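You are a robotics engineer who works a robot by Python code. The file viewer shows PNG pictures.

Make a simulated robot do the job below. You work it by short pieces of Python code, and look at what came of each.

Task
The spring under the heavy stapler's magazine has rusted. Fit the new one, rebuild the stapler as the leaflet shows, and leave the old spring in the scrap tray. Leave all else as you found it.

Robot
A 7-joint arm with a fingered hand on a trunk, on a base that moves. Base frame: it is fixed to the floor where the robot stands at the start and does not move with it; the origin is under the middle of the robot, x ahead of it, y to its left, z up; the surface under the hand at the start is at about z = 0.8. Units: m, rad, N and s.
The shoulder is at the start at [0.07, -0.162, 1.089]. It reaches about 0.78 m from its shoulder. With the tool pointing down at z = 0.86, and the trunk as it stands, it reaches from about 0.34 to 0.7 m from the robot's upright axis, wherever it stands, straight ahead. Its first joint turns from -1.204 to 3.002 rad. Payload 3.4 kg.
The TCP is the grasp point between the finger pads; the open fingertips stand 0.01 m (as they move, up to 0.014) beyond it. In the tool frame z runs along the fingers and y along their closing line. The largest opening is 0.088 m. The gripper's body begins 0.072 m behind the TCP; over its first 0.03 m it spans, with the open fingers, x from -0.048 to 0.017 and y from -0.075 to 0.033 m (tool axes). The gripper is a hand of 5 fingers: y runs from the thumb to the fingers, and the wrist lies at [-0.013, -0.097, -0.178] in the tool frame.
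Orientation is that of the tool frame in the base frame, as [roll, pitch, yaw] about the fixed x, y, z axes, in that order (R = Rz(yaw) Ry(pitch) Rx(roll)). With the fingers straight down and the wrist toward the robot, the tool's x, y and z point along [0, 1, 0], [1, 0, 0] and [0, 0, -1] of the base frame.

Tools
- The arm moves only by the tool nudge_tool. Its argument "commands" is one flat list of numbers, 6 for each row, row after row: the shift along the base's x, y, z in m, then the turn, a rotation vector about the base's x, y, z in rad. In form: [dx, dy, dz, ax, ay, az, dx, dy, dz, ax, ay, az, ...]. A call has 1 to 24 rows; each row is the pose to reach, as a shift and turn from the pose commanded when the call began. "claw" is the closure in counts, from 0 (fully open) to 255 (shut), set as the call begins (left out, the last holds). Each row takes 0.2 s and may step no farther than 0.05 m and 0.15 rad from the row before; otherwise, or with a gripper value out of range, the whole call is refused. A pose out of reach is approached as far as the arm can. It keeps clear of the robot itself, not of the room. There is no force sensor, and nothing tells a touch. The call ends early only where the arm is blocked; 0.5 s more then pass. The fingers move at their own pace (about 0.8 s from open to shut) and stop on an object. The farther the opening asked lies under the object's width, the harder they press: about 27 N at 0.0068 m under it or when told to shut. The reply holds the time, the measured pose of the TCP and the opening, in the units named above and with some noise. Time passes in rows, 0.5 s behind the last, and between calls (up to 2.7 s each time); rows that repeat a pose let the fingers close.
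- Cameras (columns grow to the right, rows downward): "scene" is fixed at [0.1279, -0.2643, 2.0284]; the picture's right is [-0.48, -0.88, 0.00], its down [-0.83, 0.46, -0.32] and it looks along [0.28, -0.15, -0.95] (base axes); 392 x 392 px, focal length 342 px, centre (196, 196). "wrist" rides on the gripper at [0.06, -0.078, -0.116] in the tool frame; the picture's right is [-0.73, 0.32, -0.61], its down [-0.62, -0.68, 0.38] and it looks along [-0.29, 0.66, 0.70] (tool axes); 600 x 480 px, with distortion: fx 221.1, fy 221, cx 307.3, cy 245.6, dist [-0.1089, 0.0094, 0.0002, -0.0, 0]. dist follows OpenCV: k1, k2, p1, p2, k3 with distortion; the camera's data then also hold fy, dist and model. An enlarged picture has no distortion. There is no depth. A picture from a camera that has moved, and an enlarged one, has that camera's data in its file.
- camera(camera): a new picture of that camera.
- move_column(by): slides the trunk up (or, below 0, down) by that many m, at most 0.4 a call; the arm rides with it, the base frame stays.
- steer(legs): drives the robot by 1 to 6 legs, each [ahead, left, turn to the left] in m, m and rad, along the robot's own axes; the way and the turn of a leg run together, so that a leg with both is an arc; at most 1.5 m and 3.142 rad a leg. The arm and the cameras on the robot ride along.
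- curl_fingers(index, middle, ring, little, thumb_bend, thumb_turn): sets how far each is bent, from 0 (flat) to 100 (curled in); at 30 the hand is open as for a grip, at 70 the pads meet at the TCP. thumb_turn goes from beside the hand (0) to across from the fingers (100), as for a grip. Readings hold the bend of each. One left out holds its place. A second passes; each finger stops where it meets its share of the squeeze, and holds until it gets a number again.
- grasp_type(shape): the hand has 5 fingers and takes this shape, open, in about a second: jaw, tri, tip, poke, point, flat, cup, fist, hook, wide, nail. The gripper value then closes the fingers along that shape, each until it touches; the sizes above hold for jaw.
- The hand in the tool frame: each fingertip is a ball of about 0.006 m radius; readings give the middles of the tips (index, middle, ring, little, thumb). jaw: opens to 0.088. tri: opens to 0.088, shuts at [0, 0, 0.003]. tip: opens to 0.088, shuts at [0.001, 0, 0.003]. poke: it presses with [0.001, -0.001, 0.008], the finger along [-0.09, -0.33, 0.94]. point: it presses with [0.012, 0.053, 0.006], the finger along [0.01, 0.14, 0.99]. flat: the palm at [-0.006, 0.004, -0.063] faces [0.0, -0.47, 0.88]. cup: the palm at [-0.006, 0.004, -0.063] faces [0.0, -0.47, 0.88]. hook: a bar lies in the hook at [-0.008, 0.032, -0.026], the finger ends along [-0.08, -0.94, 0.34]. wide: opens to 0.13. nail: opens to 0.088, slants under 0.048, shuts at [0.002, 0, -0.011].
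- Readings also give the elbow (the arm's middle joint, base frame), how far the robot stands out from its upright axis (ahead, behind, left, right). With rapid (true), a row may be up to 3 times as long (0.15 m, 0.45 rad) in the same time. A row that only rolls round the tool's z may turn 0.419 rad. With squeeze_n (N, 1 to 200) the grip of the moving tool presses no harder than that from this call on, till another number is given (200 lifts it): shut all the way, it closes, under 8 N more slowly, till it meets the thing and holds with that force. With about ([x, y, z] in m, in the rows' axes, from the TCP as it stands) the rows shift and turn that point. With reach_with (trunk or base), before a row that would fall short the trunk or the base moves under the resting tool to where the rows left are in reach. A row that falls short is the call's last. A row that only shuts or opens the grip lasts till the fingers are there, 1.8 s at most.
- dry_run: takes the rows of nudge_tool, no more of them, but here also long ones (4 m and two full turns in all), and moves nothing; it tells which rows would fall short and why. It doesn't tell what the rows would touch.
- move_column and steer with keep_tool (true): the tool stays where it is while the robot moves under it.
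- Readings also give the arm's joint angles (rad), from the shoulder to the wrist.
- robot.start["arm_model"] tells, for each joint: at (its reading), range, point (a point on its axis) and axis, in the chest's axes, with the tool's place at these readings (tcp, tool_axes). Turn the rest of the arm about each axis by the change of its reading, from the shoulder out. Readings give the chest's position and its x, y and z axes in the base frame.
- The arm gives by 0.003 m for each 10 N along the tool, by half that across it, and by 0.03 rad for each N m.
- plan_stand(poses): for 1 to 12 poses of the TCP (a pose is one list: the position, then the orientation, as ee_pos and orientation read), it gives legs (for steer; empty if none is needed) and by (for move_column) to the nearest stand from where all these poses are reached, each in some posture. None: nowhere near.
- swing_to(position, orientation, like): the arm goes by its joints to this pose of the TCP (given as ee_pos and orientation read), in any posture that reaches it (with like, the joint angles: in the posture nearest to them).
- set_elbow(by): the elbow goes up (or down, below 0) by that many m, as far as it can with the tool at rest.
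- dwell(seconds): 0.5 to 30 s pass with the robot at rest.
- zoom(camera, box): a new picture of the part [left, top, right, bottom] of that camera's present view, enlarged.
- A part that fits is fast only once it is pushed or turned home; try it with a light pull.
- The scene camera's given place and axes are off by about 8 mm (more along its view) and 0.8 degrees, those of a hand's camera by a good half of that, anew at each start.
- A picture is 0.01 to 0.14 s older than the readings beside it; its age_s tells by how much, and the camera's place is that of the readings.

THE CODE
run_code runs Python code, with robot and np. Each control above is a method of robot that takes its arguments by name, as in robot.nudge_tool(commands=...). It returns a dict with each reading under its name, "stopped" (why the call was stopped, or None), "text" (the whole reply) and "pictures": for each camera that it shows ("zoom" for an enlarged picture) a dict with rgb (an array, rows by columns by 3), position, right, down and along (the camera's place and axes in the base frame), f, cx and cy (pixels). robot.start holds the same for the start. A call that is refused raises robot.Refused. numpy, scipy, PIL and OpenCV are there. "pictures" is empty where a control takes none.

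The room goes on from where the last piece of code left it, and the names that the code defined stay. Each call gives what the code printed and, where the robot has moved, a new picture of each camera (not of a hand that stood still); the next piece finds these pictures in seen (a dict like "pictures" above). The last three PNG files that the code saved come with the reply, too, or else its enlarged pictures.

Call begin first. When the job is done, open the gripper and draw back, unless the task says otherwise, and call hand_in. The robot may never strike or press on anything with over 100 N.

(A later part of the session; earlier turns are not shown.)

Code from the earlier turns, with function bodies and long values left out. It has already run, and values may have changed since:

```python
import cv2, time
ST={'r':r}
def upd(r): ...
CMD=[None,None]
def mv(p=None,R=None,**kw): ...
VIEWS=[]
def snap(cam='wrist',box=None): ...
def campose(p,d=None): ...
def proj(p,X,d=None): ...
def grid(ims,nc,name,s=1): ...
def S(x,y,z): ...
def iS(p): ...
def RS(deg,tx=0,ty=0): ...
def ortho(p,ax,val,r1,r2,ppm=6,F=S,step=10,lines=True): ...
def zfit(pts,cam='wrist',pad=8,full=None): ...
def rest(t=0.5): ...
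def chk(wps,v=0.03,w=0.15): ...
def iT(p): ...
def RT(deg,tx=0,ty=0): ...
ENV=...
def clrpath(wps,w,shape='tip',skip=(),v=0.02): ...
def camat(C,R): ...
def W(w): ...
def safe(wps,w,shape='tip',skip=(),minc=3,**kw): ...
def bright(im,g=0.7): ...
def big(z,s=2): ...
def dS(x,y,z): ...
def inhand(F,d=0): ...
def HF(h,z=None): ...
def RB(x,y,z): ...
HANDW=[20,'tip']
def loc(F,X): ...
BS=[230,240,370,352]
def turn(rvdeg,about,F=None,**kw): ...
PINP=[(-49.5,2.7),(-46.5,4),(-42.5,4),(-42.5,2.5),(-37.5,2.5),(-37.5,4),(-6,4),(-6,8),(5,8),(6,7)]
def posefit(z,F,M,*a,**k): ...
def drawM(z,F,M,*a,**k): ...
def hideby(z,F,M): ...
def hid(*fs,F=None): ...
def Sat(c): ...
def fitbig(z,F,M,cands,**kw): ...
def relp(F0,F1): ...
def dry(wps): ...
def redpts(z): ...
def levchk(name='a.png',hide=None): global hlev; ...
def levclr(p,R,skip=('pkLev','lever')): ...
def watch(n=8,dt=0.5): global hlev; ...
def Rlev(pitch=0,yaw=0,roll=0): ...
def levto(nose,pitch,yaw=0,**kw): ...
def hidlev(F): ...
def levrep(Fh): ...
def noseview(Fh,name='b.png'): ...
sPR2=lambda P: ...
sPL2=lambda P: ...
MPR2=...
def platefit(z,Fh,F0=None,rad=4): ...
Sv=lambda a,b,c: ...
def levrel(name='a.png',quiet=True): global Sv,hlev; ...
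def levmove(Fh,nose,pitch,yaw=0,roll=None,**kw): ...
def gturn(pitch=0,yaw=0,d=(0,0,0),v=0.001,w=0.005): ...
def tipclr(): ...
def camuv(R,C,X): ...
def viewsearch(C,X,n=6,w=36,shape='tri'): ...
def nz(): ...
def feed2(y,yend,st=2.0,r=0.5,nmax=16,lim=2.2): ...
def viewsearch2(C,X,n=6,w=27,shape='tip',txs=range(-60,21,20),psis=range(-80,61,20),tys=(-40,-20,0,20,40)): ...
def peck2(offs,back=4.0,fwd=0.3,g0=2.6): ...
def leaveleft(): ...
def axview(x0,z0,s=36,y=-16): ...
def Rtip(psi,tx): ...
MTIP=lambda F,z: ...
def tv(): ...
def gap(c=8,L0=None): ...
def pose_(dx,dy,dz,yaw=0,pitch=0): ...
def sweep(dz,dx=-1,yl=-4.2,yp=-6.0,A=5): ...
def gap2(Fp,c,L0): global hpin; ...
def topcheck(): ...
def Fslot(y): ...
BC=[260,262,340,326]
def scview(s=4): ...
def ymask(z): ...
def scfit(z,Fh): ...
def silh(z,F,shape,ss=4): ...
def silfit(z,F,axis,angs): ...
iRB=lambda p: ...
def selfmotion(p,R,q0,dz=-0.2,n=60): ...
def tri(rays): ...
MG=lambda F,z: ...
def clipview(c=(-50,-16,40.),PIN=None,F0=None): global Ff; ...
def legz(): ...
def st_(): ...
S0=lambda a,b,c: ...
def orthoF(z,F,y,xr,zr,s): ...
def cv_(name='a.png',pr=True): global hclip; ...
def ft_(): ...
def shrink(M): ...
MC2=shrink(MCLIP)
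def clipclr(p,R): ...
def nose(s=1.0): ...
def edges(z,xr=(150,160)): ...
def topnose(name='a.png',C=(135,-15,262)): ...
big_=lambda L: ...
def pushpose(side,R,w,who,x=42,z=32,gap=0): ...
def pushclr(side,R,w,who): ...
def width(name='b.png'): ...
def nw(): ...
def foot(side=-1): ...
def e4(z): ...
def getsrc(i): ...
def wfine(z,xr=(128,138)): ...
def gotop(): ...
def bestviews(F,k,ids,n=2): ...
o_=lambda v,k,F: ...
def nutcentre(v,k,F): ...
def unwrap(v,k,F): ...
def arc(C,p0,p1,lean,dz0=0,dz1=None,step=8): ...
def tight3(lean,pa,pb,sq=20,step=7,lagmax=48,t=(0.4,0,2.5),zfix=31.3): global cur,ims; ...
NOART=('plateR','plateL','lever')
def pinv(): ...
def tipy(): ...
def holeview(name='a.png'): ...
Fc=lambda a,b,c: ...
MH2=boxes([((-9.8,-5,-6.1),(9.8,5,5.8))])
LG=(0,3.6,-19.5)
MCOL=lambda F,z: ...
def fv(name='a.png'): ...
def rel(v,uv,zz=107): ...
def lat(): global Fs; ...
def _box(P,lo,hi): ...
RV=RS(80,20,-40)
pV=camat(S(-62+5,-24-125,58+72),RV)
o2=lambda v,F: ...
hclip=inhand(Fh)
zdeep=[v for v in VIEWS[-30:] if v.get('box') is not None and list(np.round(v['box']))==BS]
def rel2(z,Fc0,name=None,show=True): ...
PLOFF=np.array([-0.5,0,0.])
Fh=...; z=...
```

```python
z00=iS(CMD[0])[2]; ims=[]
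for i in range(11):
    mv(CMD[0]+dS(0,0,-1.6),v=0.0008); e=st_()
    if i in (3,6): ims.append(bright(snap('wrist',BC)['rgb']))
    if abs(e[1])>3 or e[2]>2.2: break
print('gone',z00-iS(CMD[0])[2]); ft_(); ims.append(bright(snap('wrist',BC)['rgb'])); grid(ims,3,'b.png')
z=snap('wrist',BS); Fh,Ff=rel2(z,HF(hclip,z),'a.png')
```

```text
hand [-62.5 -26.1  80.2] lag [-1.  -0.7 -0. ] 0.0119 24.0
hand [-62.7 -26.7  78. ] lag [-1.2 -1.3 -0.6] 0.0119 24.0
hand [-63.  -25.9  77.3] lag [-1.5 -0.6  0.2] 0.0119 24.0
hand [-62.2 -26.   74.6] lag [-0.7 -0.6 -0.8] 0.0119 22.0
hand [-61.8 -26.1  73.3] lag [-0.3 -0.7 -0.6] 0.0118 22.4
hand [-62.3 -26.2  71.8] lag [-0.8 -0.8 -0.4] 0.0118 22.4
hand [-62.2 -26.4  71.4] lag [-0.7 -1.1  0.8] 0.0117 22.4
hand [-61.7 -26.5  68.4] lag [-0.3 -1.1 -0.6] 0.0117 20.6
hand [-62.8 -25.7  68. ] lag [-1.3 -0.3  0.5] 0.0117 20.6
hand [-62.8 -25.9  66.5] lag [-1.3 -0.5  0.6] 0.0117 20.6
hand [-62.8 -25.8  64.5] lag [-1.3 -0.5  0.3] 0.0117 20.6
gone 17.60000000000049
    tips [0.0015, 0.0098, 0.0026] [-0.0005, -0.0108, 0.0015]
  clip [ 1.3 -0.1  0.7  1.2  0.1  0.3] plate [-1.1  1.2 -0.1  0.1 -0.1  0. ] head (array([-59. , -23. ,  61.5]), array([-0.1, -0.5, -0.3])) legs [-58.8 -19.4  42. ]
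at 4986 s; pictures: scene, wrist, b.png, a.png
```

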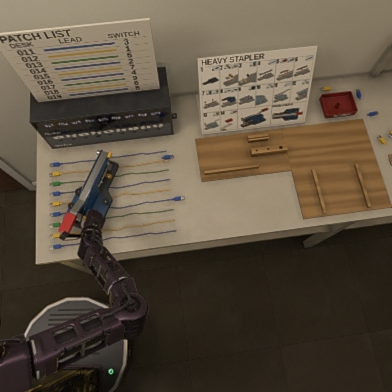

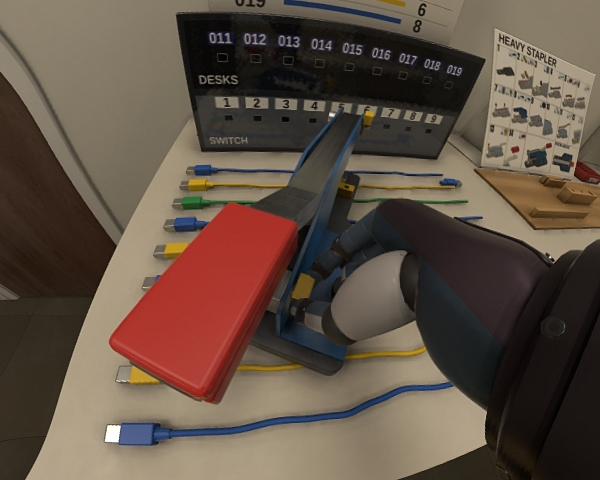

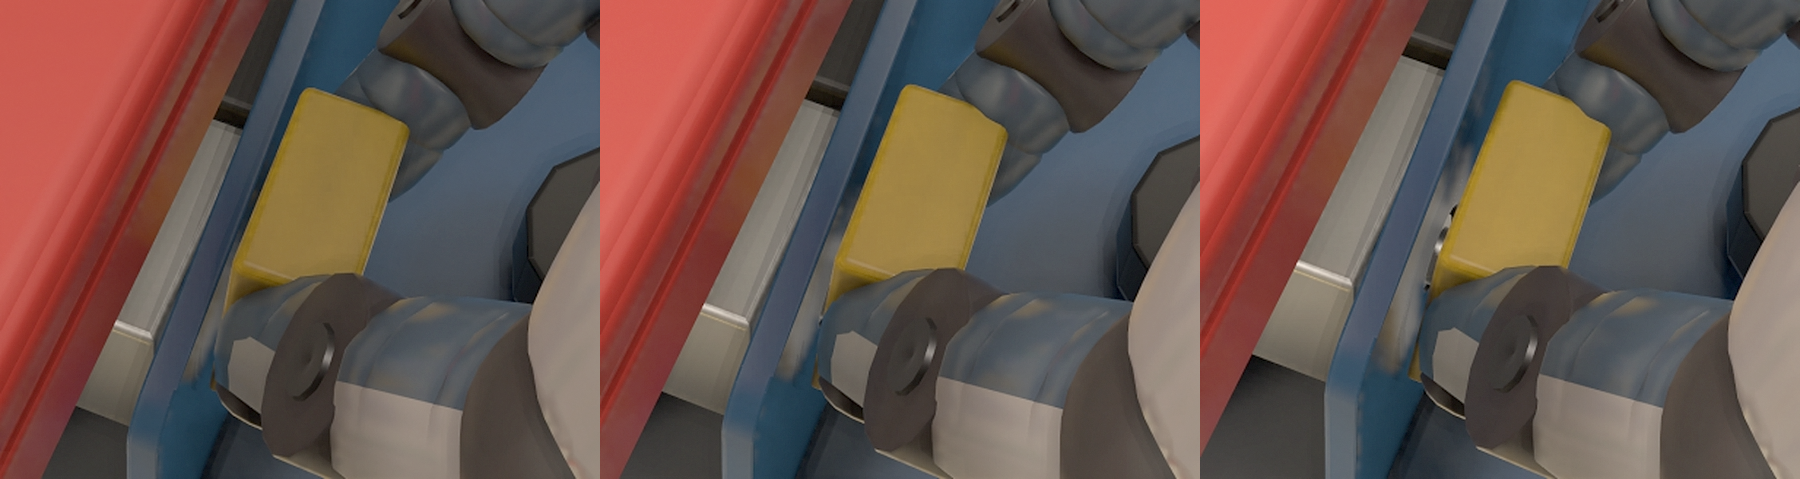

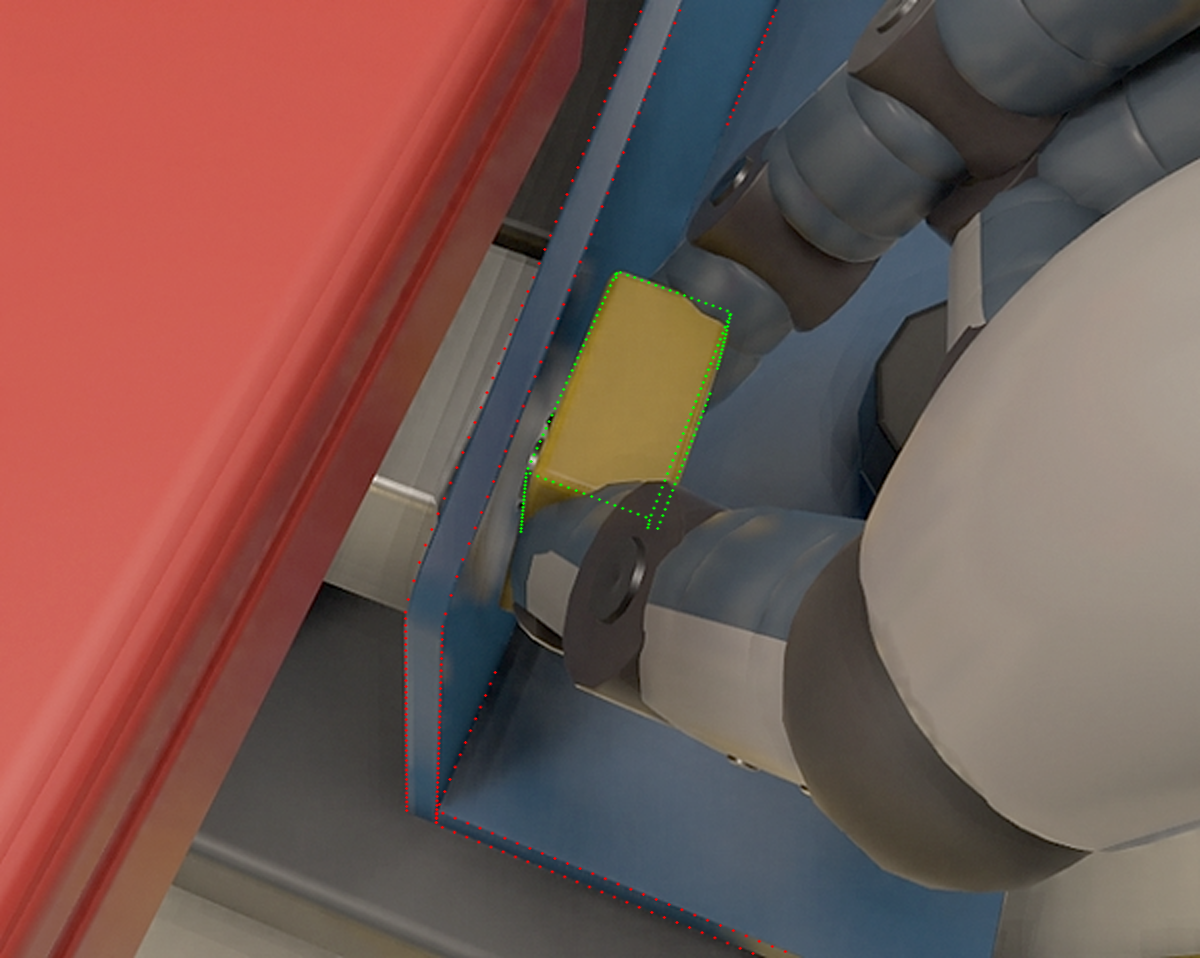

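```python
mv(CMD[0]+dS(0.4,0,1.0),v=0.001); st_()
mv(claw=W(30),hold=3); HANDW[0]=30; st_()
for i in range(2):
    z=snap('wrist',BS); ST['z']=z; Fq=fitbig(z,Sat((-62,-22,63)),MC2,[(0,0,c,0,0,0) for c in (-2,0,2)],st=(1.5,1.5,2),sr=(2,2,2),rad=2.5,ds=0.4); print(relp(S,Fq)); Fh,Ff=rel2(z,Fq,'a.png'); rest(1)
```

```text
hand [-61.9 -25.6  63.5] lag [-0.8 -0.3 -1.7] 0.0117 20.6
hand [-61.9 -25.6  63.7] lag [-0.9 -0.2 -1.5] 0.0321 43.2
(array([-62.6, -22.6,  64.8]), array([-0. ,  0.8,  1.5]))
  clip [-0.  -0.   0.1 -0.6 -0.1  0.3] plate [-1.7  0.6 -0.1  0.1 -0.1  0.1] head (array([-60.5, -23.2,  65. ]), array([-0.8,  0.7,  1.7])) legs [-60.8 -19.8  45.4]
(array([-62.7, -22.6,  64.9]), array([-0.1,  0.8,  1.6]))
  clip [-0.  -0.   0.1 -0.5 -0.1  0.3] plate [-1.7  0.6 -0.1  0.1 -0.1  0.1] head (array([-60.5, -23.2,  65.1]), array([-0.7,  0.8,  1.8])) legs [-60.9 -19.8  45.5]
at 4990 s; pictures: scene, wrist, a.png
```

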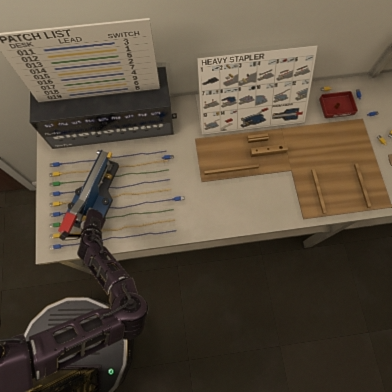

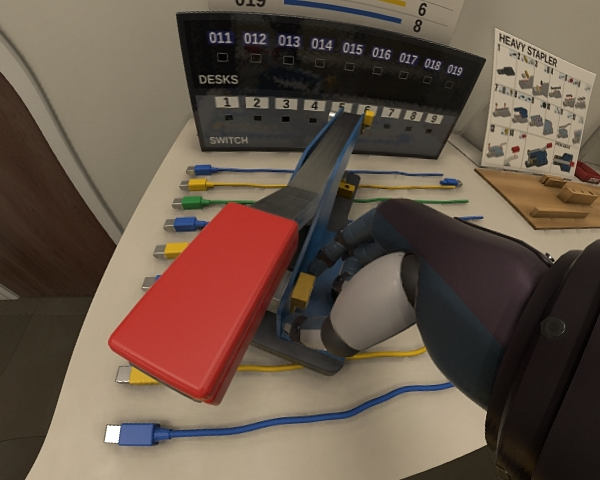

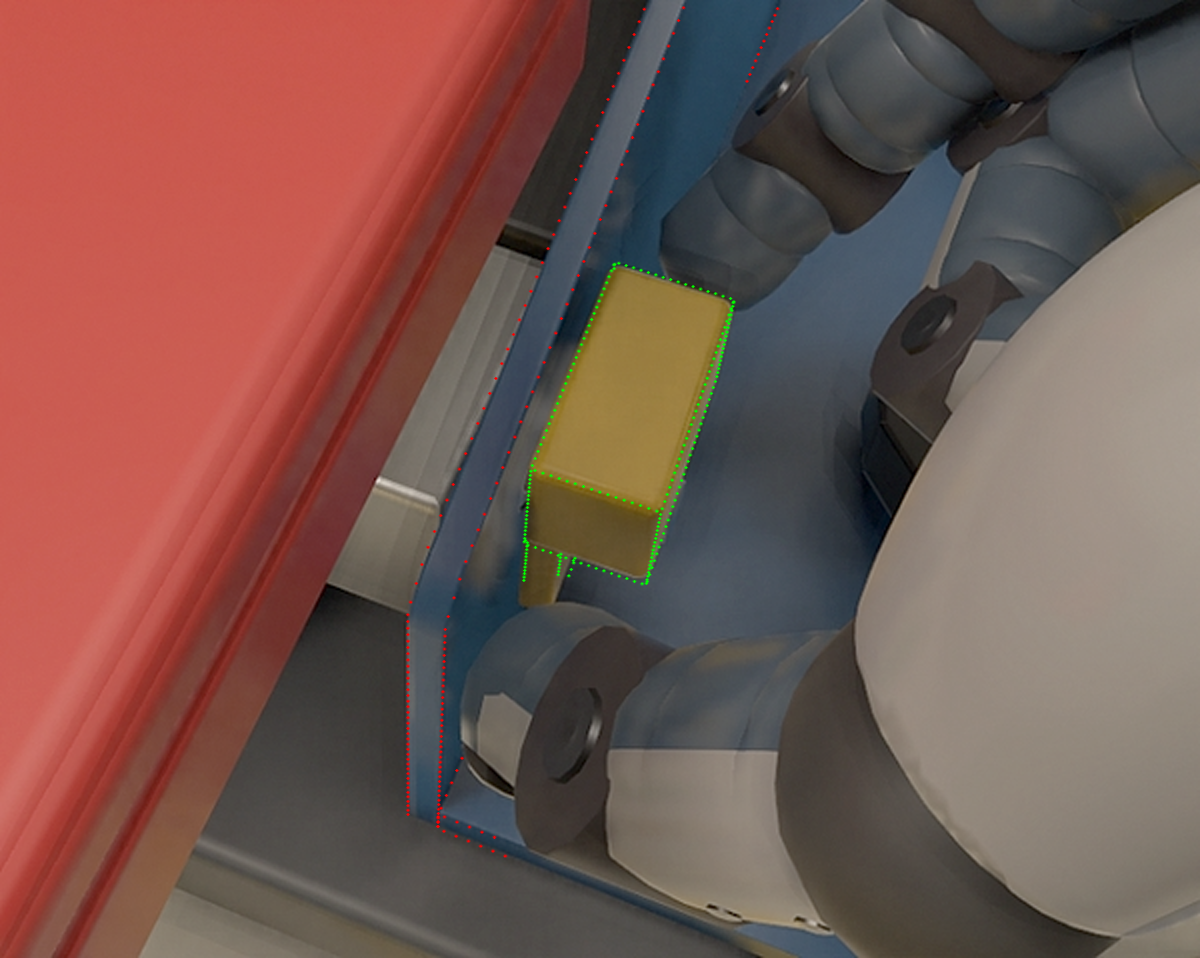

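```python
mv(CMD[0]+dS(0,-3,5),v=0.002); mv(CMD[0]+dS(0,-12,18),v=0.004); safe([(CMD[0]+dS(0,-35,35),None)],30,v=0.01)
w=[(S(0,-100,150),RV),(pV,RV)]; print(chk(w),clrpath(w,30),dry(w)[:30]); safe(w,30,v=0.02); rest()
def rearview():
    z=zfit([S(-62+a,-20,55+b) for a in(-18,18) for b in (-20,20)],pad=1); ST['z']=z; return orthoF(z,S,-26,(-85,-38),(30,80),11)
ims=[orthoF(VIEWS[34],S0,-26,(-85,-38),(30,80),11),rearview()]
for i in range(3): upd(robot.dwell(seconds=30))
ims.append(rearview()); grid(ims,3,'a.png')
```

```text
(0.63, 0.991, array([ 0.53,  0.86, -0.76,  1.14, -0.62,  0.51,  0.86])) (26.4, 'index', 'plateR') every row is in reach
fingerti
at 5089 s; pictures: scene, wrist, a.png
```

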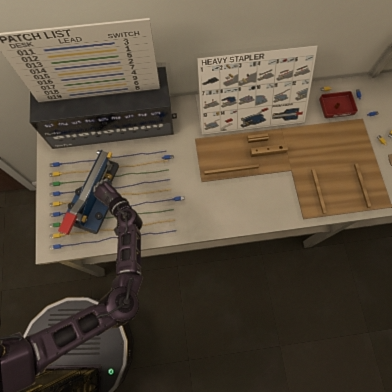

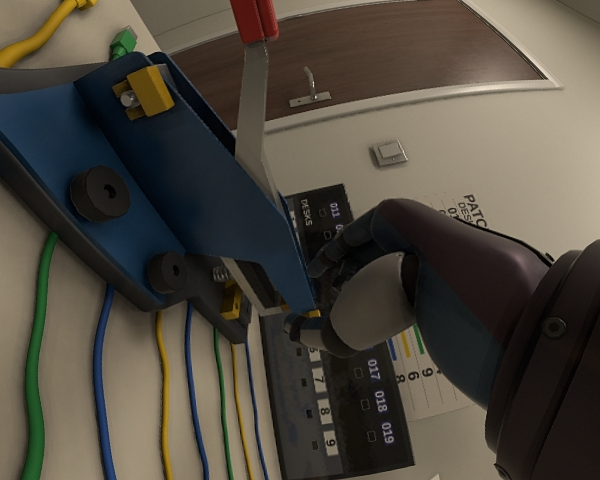

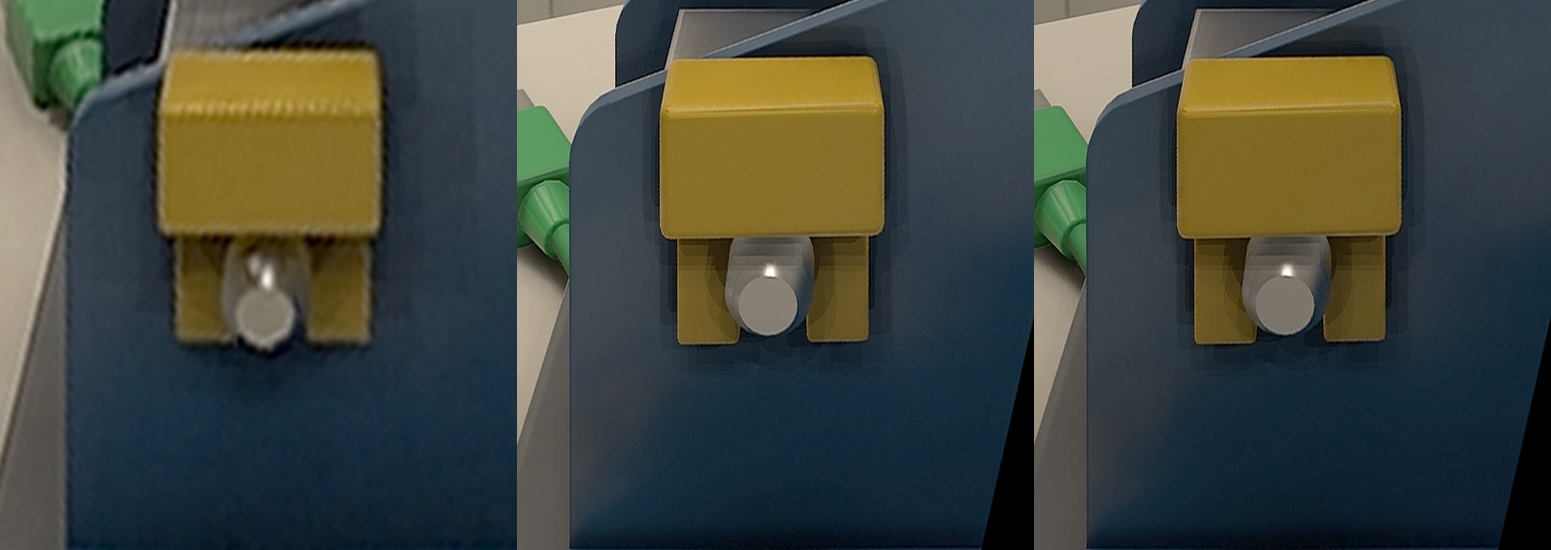

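```python
zn=ST['z']
def reg(v,ref):
    a=orthoF(v,S,-16,(-90,-20),(25,85),10); return a
ims=[reg(VIEWS[i],None) for i in (2075,2131)]+[reg(zn,None)]
# register on the plate's outline (left edge and top edge), away from the clip
g=[cv2.GaussianBlur(cv2.cvtColor(i,cv2.COLOR_RGB2GRAY).astype(np.float32),(0,0),1) for i in ims]
out=[]
for k in range(3):
    tpl=g[2][120:330,70:170]; r=cv2.matchTemplate(g[k],tpl,cv2.TM_CCOEFF_NORMED); j,i=np.unravel_index(r.argmax(),r.shape); print(k,i-70,j-120,r.max().round(2))
    M=np.float32([[1,0,70-i],[0,1,120-j]]); im=cv2.warpAffine(ims[k],M,ims[k].shape[1::-1])[60:520,40:460].copy()
    for y in range(0,460,50): cv2.line(im,(0,y),(420,y),(0,255,255),1)
    out.append(im)
grid(out,3,'a.png',1.25)
o=viewsearch2(S(-62,-160,70),S(-62,-20,55),n=4,w=30,psis=range(20,121,20),txs=range(-20,61,20),tys=(-60,-40,-20,0))
```

```text
0 520 123 1.0
1 10 16 0.98
2 0 0 1.0
(0.64, 100, 20, -60, 315, 91, (12.2, 'index', 'plateR'), 0.86, [44.0, -58.0, 83.0])
(1.2, 120, 60, -60, 210, 163, (17.7, 'index', 'lever'), 0.25, [-16.0, -37.0, 137.0])
at 5089 s; pictures: a.png
```

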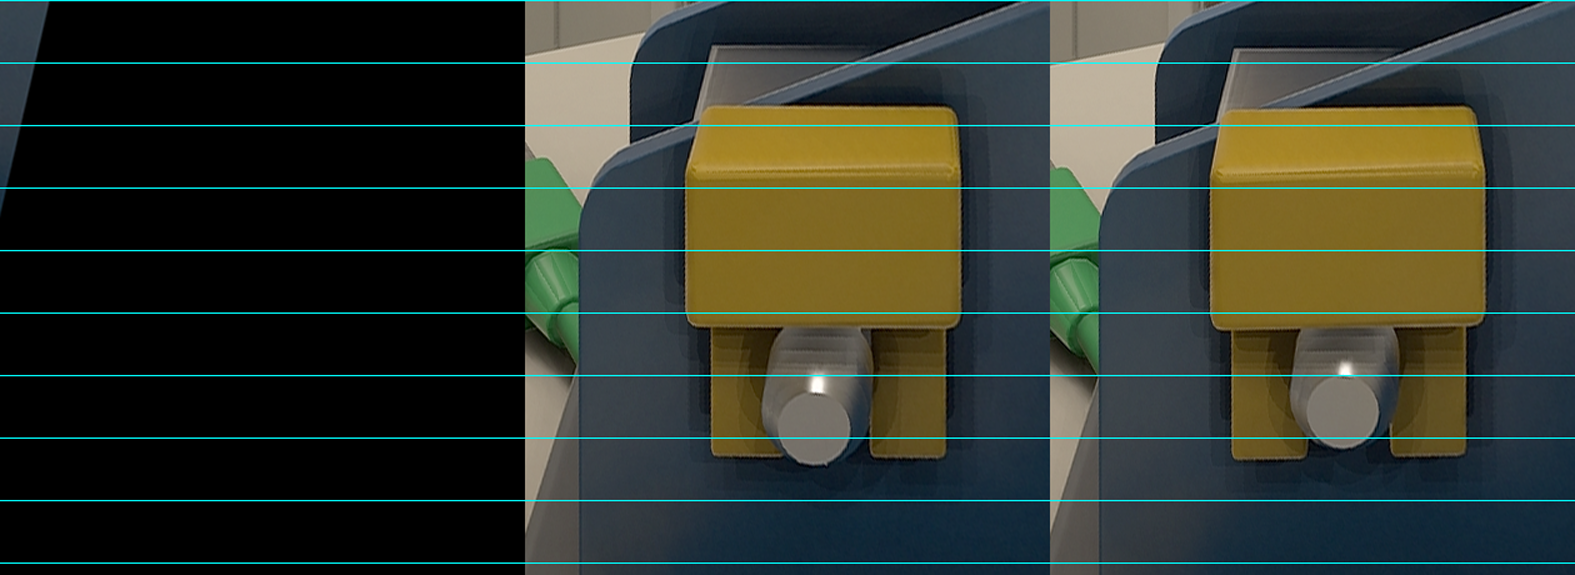

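```python
print(PINP)
R=RS(75,0,5)
for C in (S(45,-22,335),S(-40,-30,300)):
    w=[(S(40,-100,190),RS(75,10,-15)),(camat(C,R),R)]; print(chk(w),clrpath(w,30,skip=NOART),dry(w)[:30])
o=viewsearch2(S(125,-145,135),S(176,-18,95),n=4,w=30,psis=range(20,121,20),txs=range(-20,61,20),tys=(-60,-40,-20,0))
o=viewsearch2(S(60,-200,200),S(176,-18,95),n=4,w=30,psis=range(-20,101,20),txs=range(-20,61,20),tys=(-60,-40,-20,0))
```

```text
[(-49.5, 2.7), (-46.5, 4), (-42.5, 4), (-42.5, 2.5), (-37.5, 2.5), (-37.5, 4), (-6, 4), (-6, 8), (5, 8), (6, 7)]
(-0.022, 1.021, array([ 1.39,  0.42, -1.44,  0.4 , -1.08,  1.17,  2.04])) (57.0, 'wrist', 'leaflet') would fall short: row 2 (row 2
(0.498, 1.021, array([ 1.3 ,  0.73, -1.52,  1.1 , -1.21,  0.92,  2.39])) (57.0, 'wrist', 'leaflet') every row is in reach
fingerti
(0.37, 80, 0, -60, 214, 136, (57.0, 'wrist', 'leaflet'), 0.76, [194.0, -139.0, 207.0])
(0.5, 100, 20, -60, 197, 205, (57.0, 'wrist', 'leaflet'), 0.56, [166.0, -98.0, 213.0])
(0.64, 80, 20, -60, 137, 185, (57.0, 'wrist', 'leaflet'), 0.48, [182.0, -123.0, 228.0])
(0.69, 80, -20, -40, 328, 126, (57.0, 'wrist', 'leaflet'), 0.42, [194.0, -170.0, 147.0])
at 5089 s; pictures: scene, wrist
```

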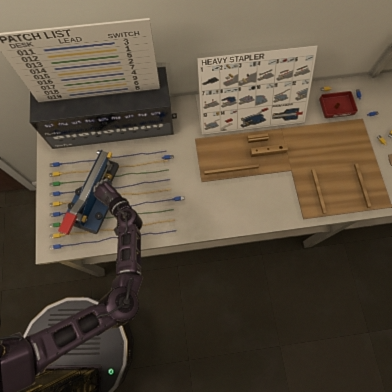

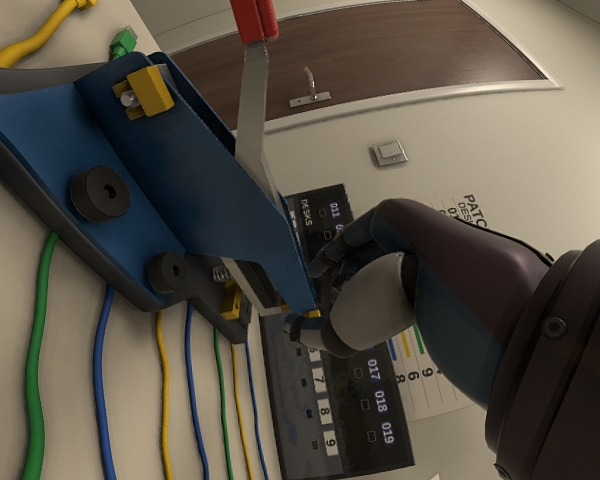

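```python
R=RS(80,0,-60); p=camat(S(60,-200,200),R); w=[(CMD[0]+dS(0,-50,20),None),(p,R)]
print(chk(w),clrpath(w,30),dry(w)[:30]); safe(w,30,v=0.02); rest()
full=snap()
z=zfit([S(152,-26,73),S(199,-26,123),S(152,-26,123),S(199,-26,73)],full=full); print(iS(campose(z)[0]))
a=orthoF(z,S,-26,(152,199),(73,123),12)
vf=[v for v in VIEWS[2410:2416] if v['cam']=='wrist' and v['box'] is not None][0]
grid([orthoF(vf,S,-26,(152,199),(73,123),12),a],2,'a.png')
```

```text
(0.757, 1.001, array([ 0.84,  0.78, -0.69,  0.79, -0.98,  0.5 ,  0.76])) (44.3, 'index', 'plateR') every row is in reach
fingerti
[  60.5242 -201.3806  198.8023]
at 5093 s; pictures: scene, wrist, a.png
```

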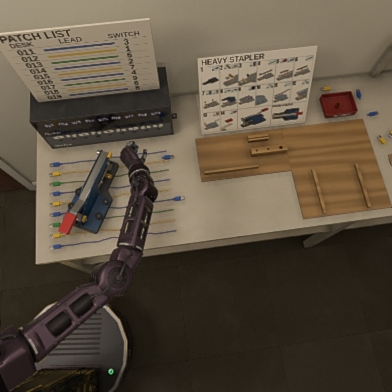

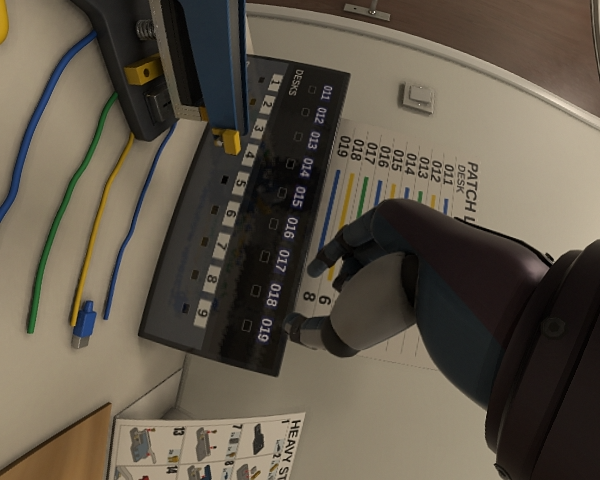

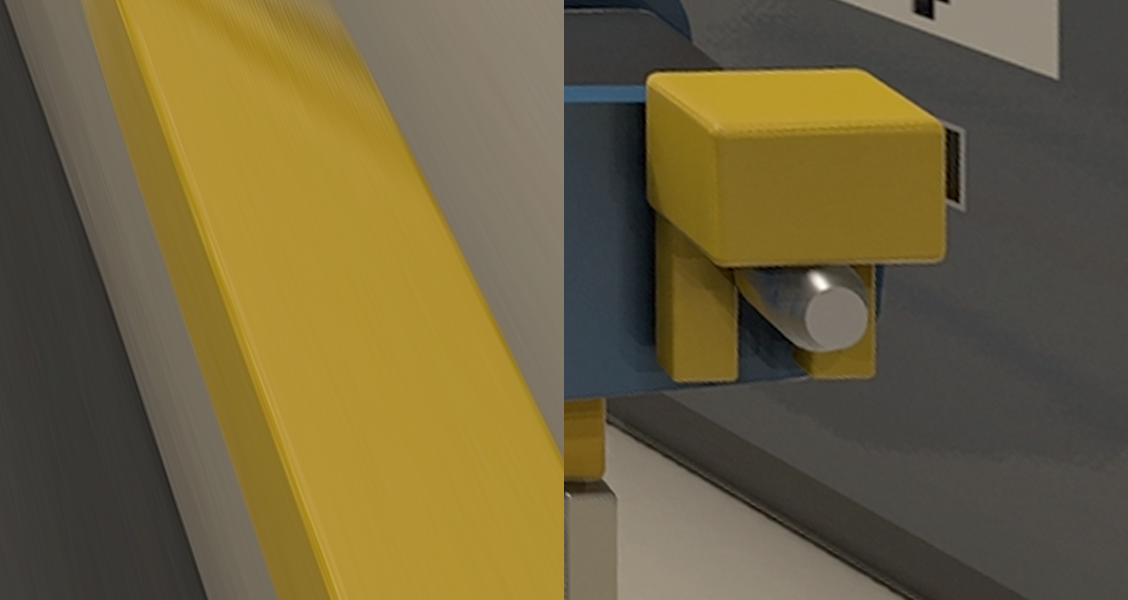

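```python
print([(v['id'],v['cam'],iS(campose(v)[0]).round().tolist()) for v in VIEWS[2405:2416] if v['cam']=='wrist'])
print([(v['id'],iS(campose(v)[0]).round().tolist()) for v in VIEWS[2458:2466] if v['cam']=='wrist'])
for C in (S(120,-20,280),S(100,-15,290),S(135,-15,262)):
    o=viewsearch2(C,S(176,0,100),n=3,w=30,psis=range(-20,101,20),txs=range(-20,41,20),tys=(-40,-20,0,20)); print()
```

```text
[(2405, 'wrist', [102.0, 15.0, 231.0]), (2406, 'wrist', [102.0, 14.0, 231.0]), (2407, 'wrist', [103.0, 15.0, 231.0]), (2408, 'wrist', [103.0, 15.0, 231.0]), (2409, 'wrist', [103.0, 15.0, 231.0]), (2410, 'wrist', [111.0, -18.0, 263.0]), (2411, 'wrist', [111.0, -18.0, 263.0]), (2412, 'wrist', [124.0, -145.0, 136.0]), (2413, 'wrist', [124.0, -145.0, 136.0])]
[(2458, [-46.0, -226.0, 172.0]), (2459, [47.0, -21.0, 334.0]), (2460, [47.0, -21.0, 334.0]), (2461, [47.0, -21.0, 334.0]), (2462, [47.0, -21.0, 334.0]), (2463, [47.0, -21.0, 334.0]), (2464, [-46.0, 50.0, 289.0]), (2465, [-46.0, 50.0, 289.0])]
(1.96, -20, 0, 0, 120, 265, (30.8, 'cam', 'plateR'), 0.48, [167.0, -102.0, 167.0])
(2.35, -20, 20, 0, 217, 288, (30.8, 'cam', 'plateR'), 0.53, [167.0, -59.0, 146.0])

(1.5, -20, 20, -20, 205, 360, (30.8, 'cam', 'plateR'), 0.76, [187.0, -57.0, 179.0])
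(1.91, -20, 0, 0, 141, 248, (30.8, 'cam', 'plateR'), 0.39, [147.0, -97.0, 177.0])
(2.18, -20, 20, 0, 229, 271, (30.8, 'cam', 'plateR'), 0.67, [147.0, -54.0, 156.0])
at 5093 s; pictures: none, as the robot has not moved
```

```python
w=[(pV+dS(0,-50,20),RV),(pV,RV)]; print(chk(w),clrpath(w,30)); safe(w,30,v=0.02); rest()
grid([rearview()],1,'a.png'); print(ST['r']['time_s'])
w=[(S(0,-100,160),RV),(S(0,-130,170),RS(0,10)),(RB(0.47,-0.38,1.0),RT(-20,-5,-10))]; print(chk(w),clrpath(w,30),dry(w)[:40])
w2=[(S(0,-100,160),RV),(S(0,-130,170),RS(0,10)),(RB(0.47,-0.38,1.0),RT(-11,5,-15))]; print(chk(w2),clrpath(w2,30),dry(w2)[:40],iT(w2[-1][0]))
```

```text
(0.786, 0.991, array([ 0.49,  0.83, -0.66,  1.15, -0.76,  0.53,  0.93])) (26.4, 'index', 'plateR')
5095.9
(0.499, 1.005, array([ 0.88,  1.48, -1.3 ,  2.01,  0.46, -0.8 ,  1.29])) (37.1, 'index', 'plateR') every row is in reach
fingertips at the 
(0.542, 1.005, array([ 0.83,  1.54, -1.3 ,  1.91,  0.58, -0.38,  1.17])) (37.1, 'index', 'plateR') every row is in reach
fingertips at the  [531.1572 -51.0603 200.    ]
at 5096 s; pictures: scene, wrist, a.png
```

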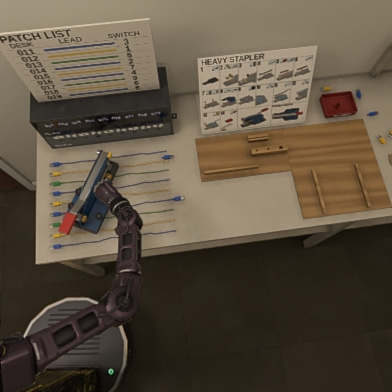

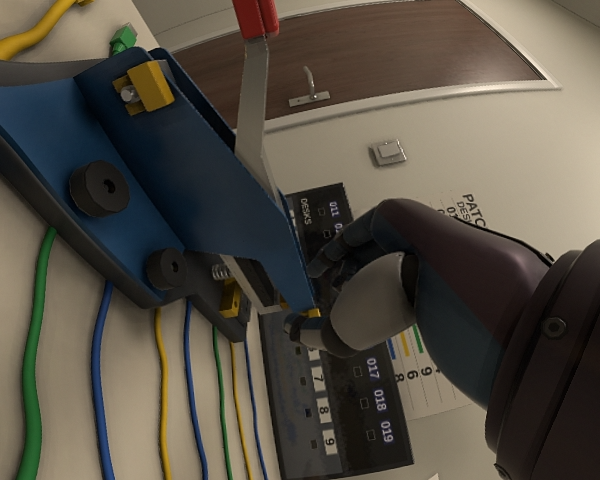

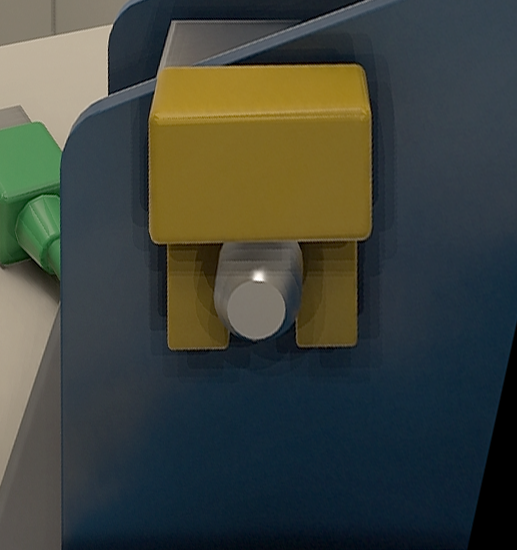

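```python
ims=[];L=[]
for v in VIEWS[2466:]:
    if v['cam']!='wrist' or v['box'] is not None: continue
    uv=proj(v,S(176,-10,100))
    if not(20<uv[0]<580 and 20<uv[1]<460): continue
    u,w_=uv
    M=np.float32([[6,0,-6*(u-26)],[0,6,-6*(w_-18)]]); im=cv2.warpAffine(v['rgb'],M,(300,216),flags=cv2.INTER_CUBIC); im=np.clip(im*(200/np.percentile(im,99)),0,255).astype(np.uint8)
    cv2.putText(im,str(v['id']),(3,20),0,0.6,(255,255,255),2); ims.append(im); L.append(v['id'])
print(L); grid(ims[:30],6,'a.png')
```

```text
[2472, 2473, 2476, 2478, 2480, 2483, 2484, 2485, 2486, 2488, 2490, 2492, 2493, 2494, 2495, 2497, 2498, 2499, 2501, 2502, 2503, 2504, 2507, 2508, 2511, 2513, 2515, 2517]
at 5096 s; pictures: a.png
```

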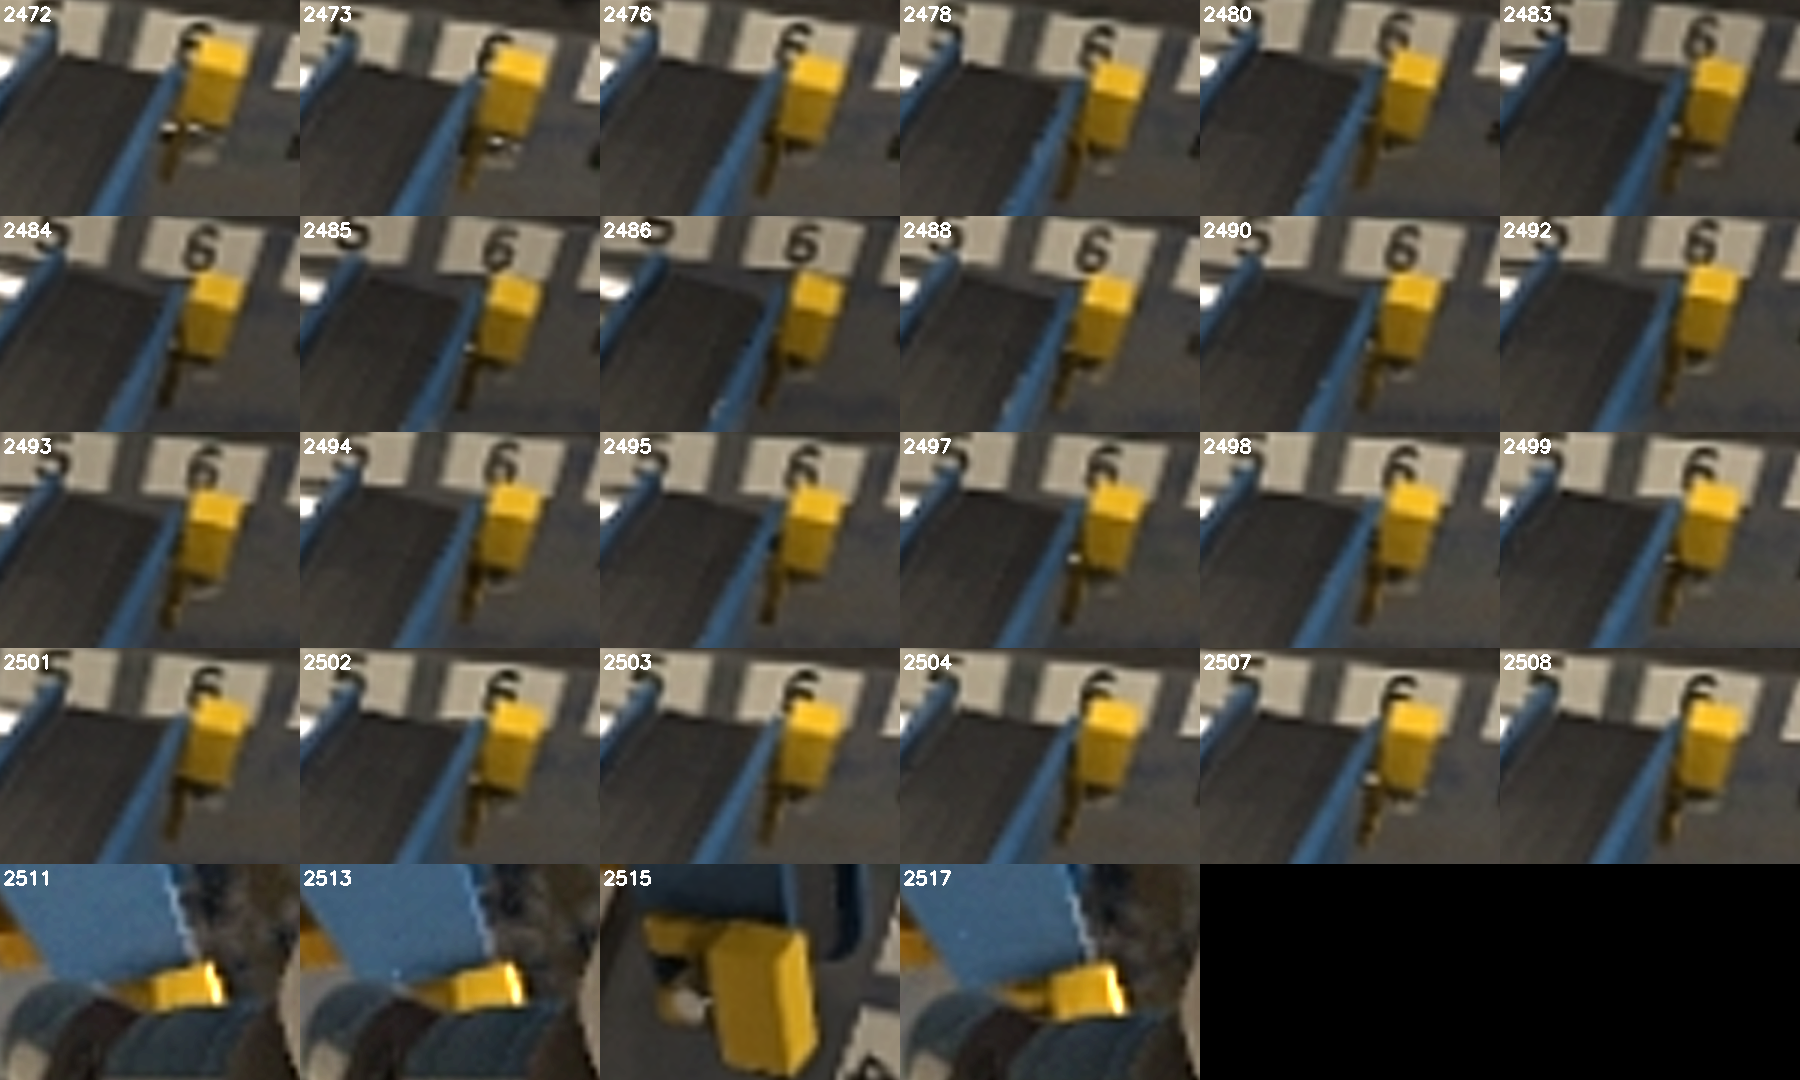

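```python
cand=[]
X=S(-62,-22,58)
for v in VIEWS[2131:2457]:
    if v.get('rgb') is None: continue
    try: C,Rc=campose(v)
    except Exception: continue
    if Rc[:,2]@(X-C)<=0: continue
    d=X-C; dc=Rc.T@d
    if np.hypot(dc[0],dc[1])/dc[2]>2.2: continue
    uv=proj(v,X); H_,W_=v['rgb'].shape[:2]
    if 8<uv[0]<W_-8 and 8<uv[1]<H_-8:
        ppm=np.linalg.norm(proj(v,X+[0,0,0.001])-uv)
        cand.append((v['id'],v['cam'][0],round(float(ppm),2),(iS(C)-iS(X)).round().astype(int).tolist()))
print(len(cand)); print(cand)
```

```text
16
[(2131, 'w', 6.09, [6, -130, 72]), (2156, 'w', 0.43, [110, -2, 278]), (2157, 'w', 1.63, [110, -2, 278]), (2158, 'w', 0.43, [110, -2, 278]), (2160, 'w', 2.24, [110, -2, 278]), (2265, 'w', 0.23, [23, -43, 231]), (2267, 'w', 0.45, [82, -43, 233]), (2269, 'w', 0.44, [17, 74, 243]), (2271, 'w', 0.65, [63, 67, 242]), (2329, 'w', 0.45, [61, -50, 232]), (2331, 'w', 0.45, [61, -50, 232]), (2415, 's', 0.39, [-169, -454, 1170]), (2433, 's', 0.11, [-169, -454, 1170]), (2453, 's', 0.11, [-169, -454, 1170]), (2454, 's', 0.43, [-169, -454, 1170]), (2456, 'w', 0.9, [16, -204, 114])]
at 5096 s; pictures: none, as the robot has not moved
```

```python
ims=[]
for i in (2157,2265,2267,2269,2271,2329,2331,2460):
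    v=VIEWS[i]; ST['z']=v
    im=ortho(v,'z',62,(-85,-35),(-40,0),9,step=1000,lines=False); im=im.copy(); cv2.putText(im,str(i),(3,60),0,0.8,(255,255,255),2); ims.append(im)
grid(ims,4,'a.png')
```

```text
at 5096 s; pictures: a.png
```

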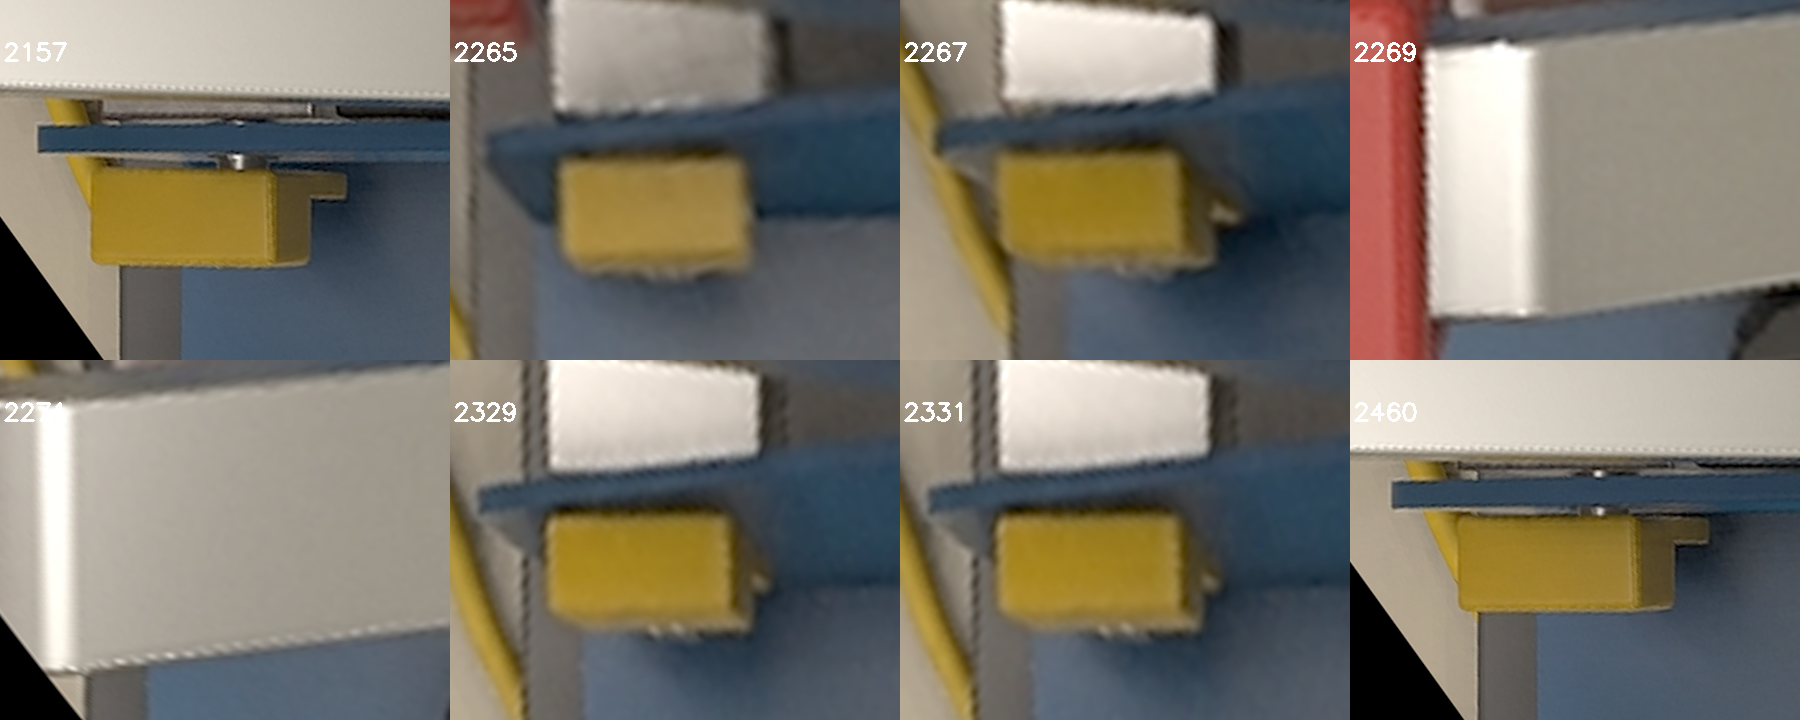

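```python
ims=[]
def crop_h(i):
    v=VIEWS[i]; b=v['box']
    if b is None: b=[0,0,600,480]
    k=v['rgb'].shape[1]/(b[2]-b[0]); x0,y0,x1,y1=268,258,342,335
    s=5; M=np.float32([[s/k,0,(b[0]-x0)*s],[0,s/k,(b[1]-y0)*s]]); im=cv2.warpAffine(bright(v['rgb']),M,((x1-x0)*s,(y1-y0)*s),flags=cv2.INTER_CUBIC); cv2.putText(im,str(i),(3,25),0,0.8,(255,255,255),2); return im
print([(v['id'],None if v['box'] is None else int(v['box'][0])) for v in VIEWS[2132:2148]]); print([(v['id'],None if v['box'] is None else int(v['box'][0])) for v in VIEWS[2368:2384]])
grid([crop_h(i) for i in list(range(2138,2146))+list(range(2375,2382))],5,'a.png')
```

```text
[(2132, 230), (2133, 230), (2134, 230), (2135, 260), (2136, 230), (2137, 230), (2138, 230), (2139, 230), (2140, 230), (2141, None), (2142, 230), (2143, None), (2144, 260), (2145, 260), (2146, None), (2147, 193)]
[(2368, 245), (2369, None), (2370, None), (2371, None), (2372, 97), (2373, 230), (2374, 230), (2375, 230), (2376, 230), (2377, 230), (2378, 230), (2379, 230), (2380, None), (2381, 260), (2382, None), (2383, 154)]
at 5096 s; pictures: a.png
```

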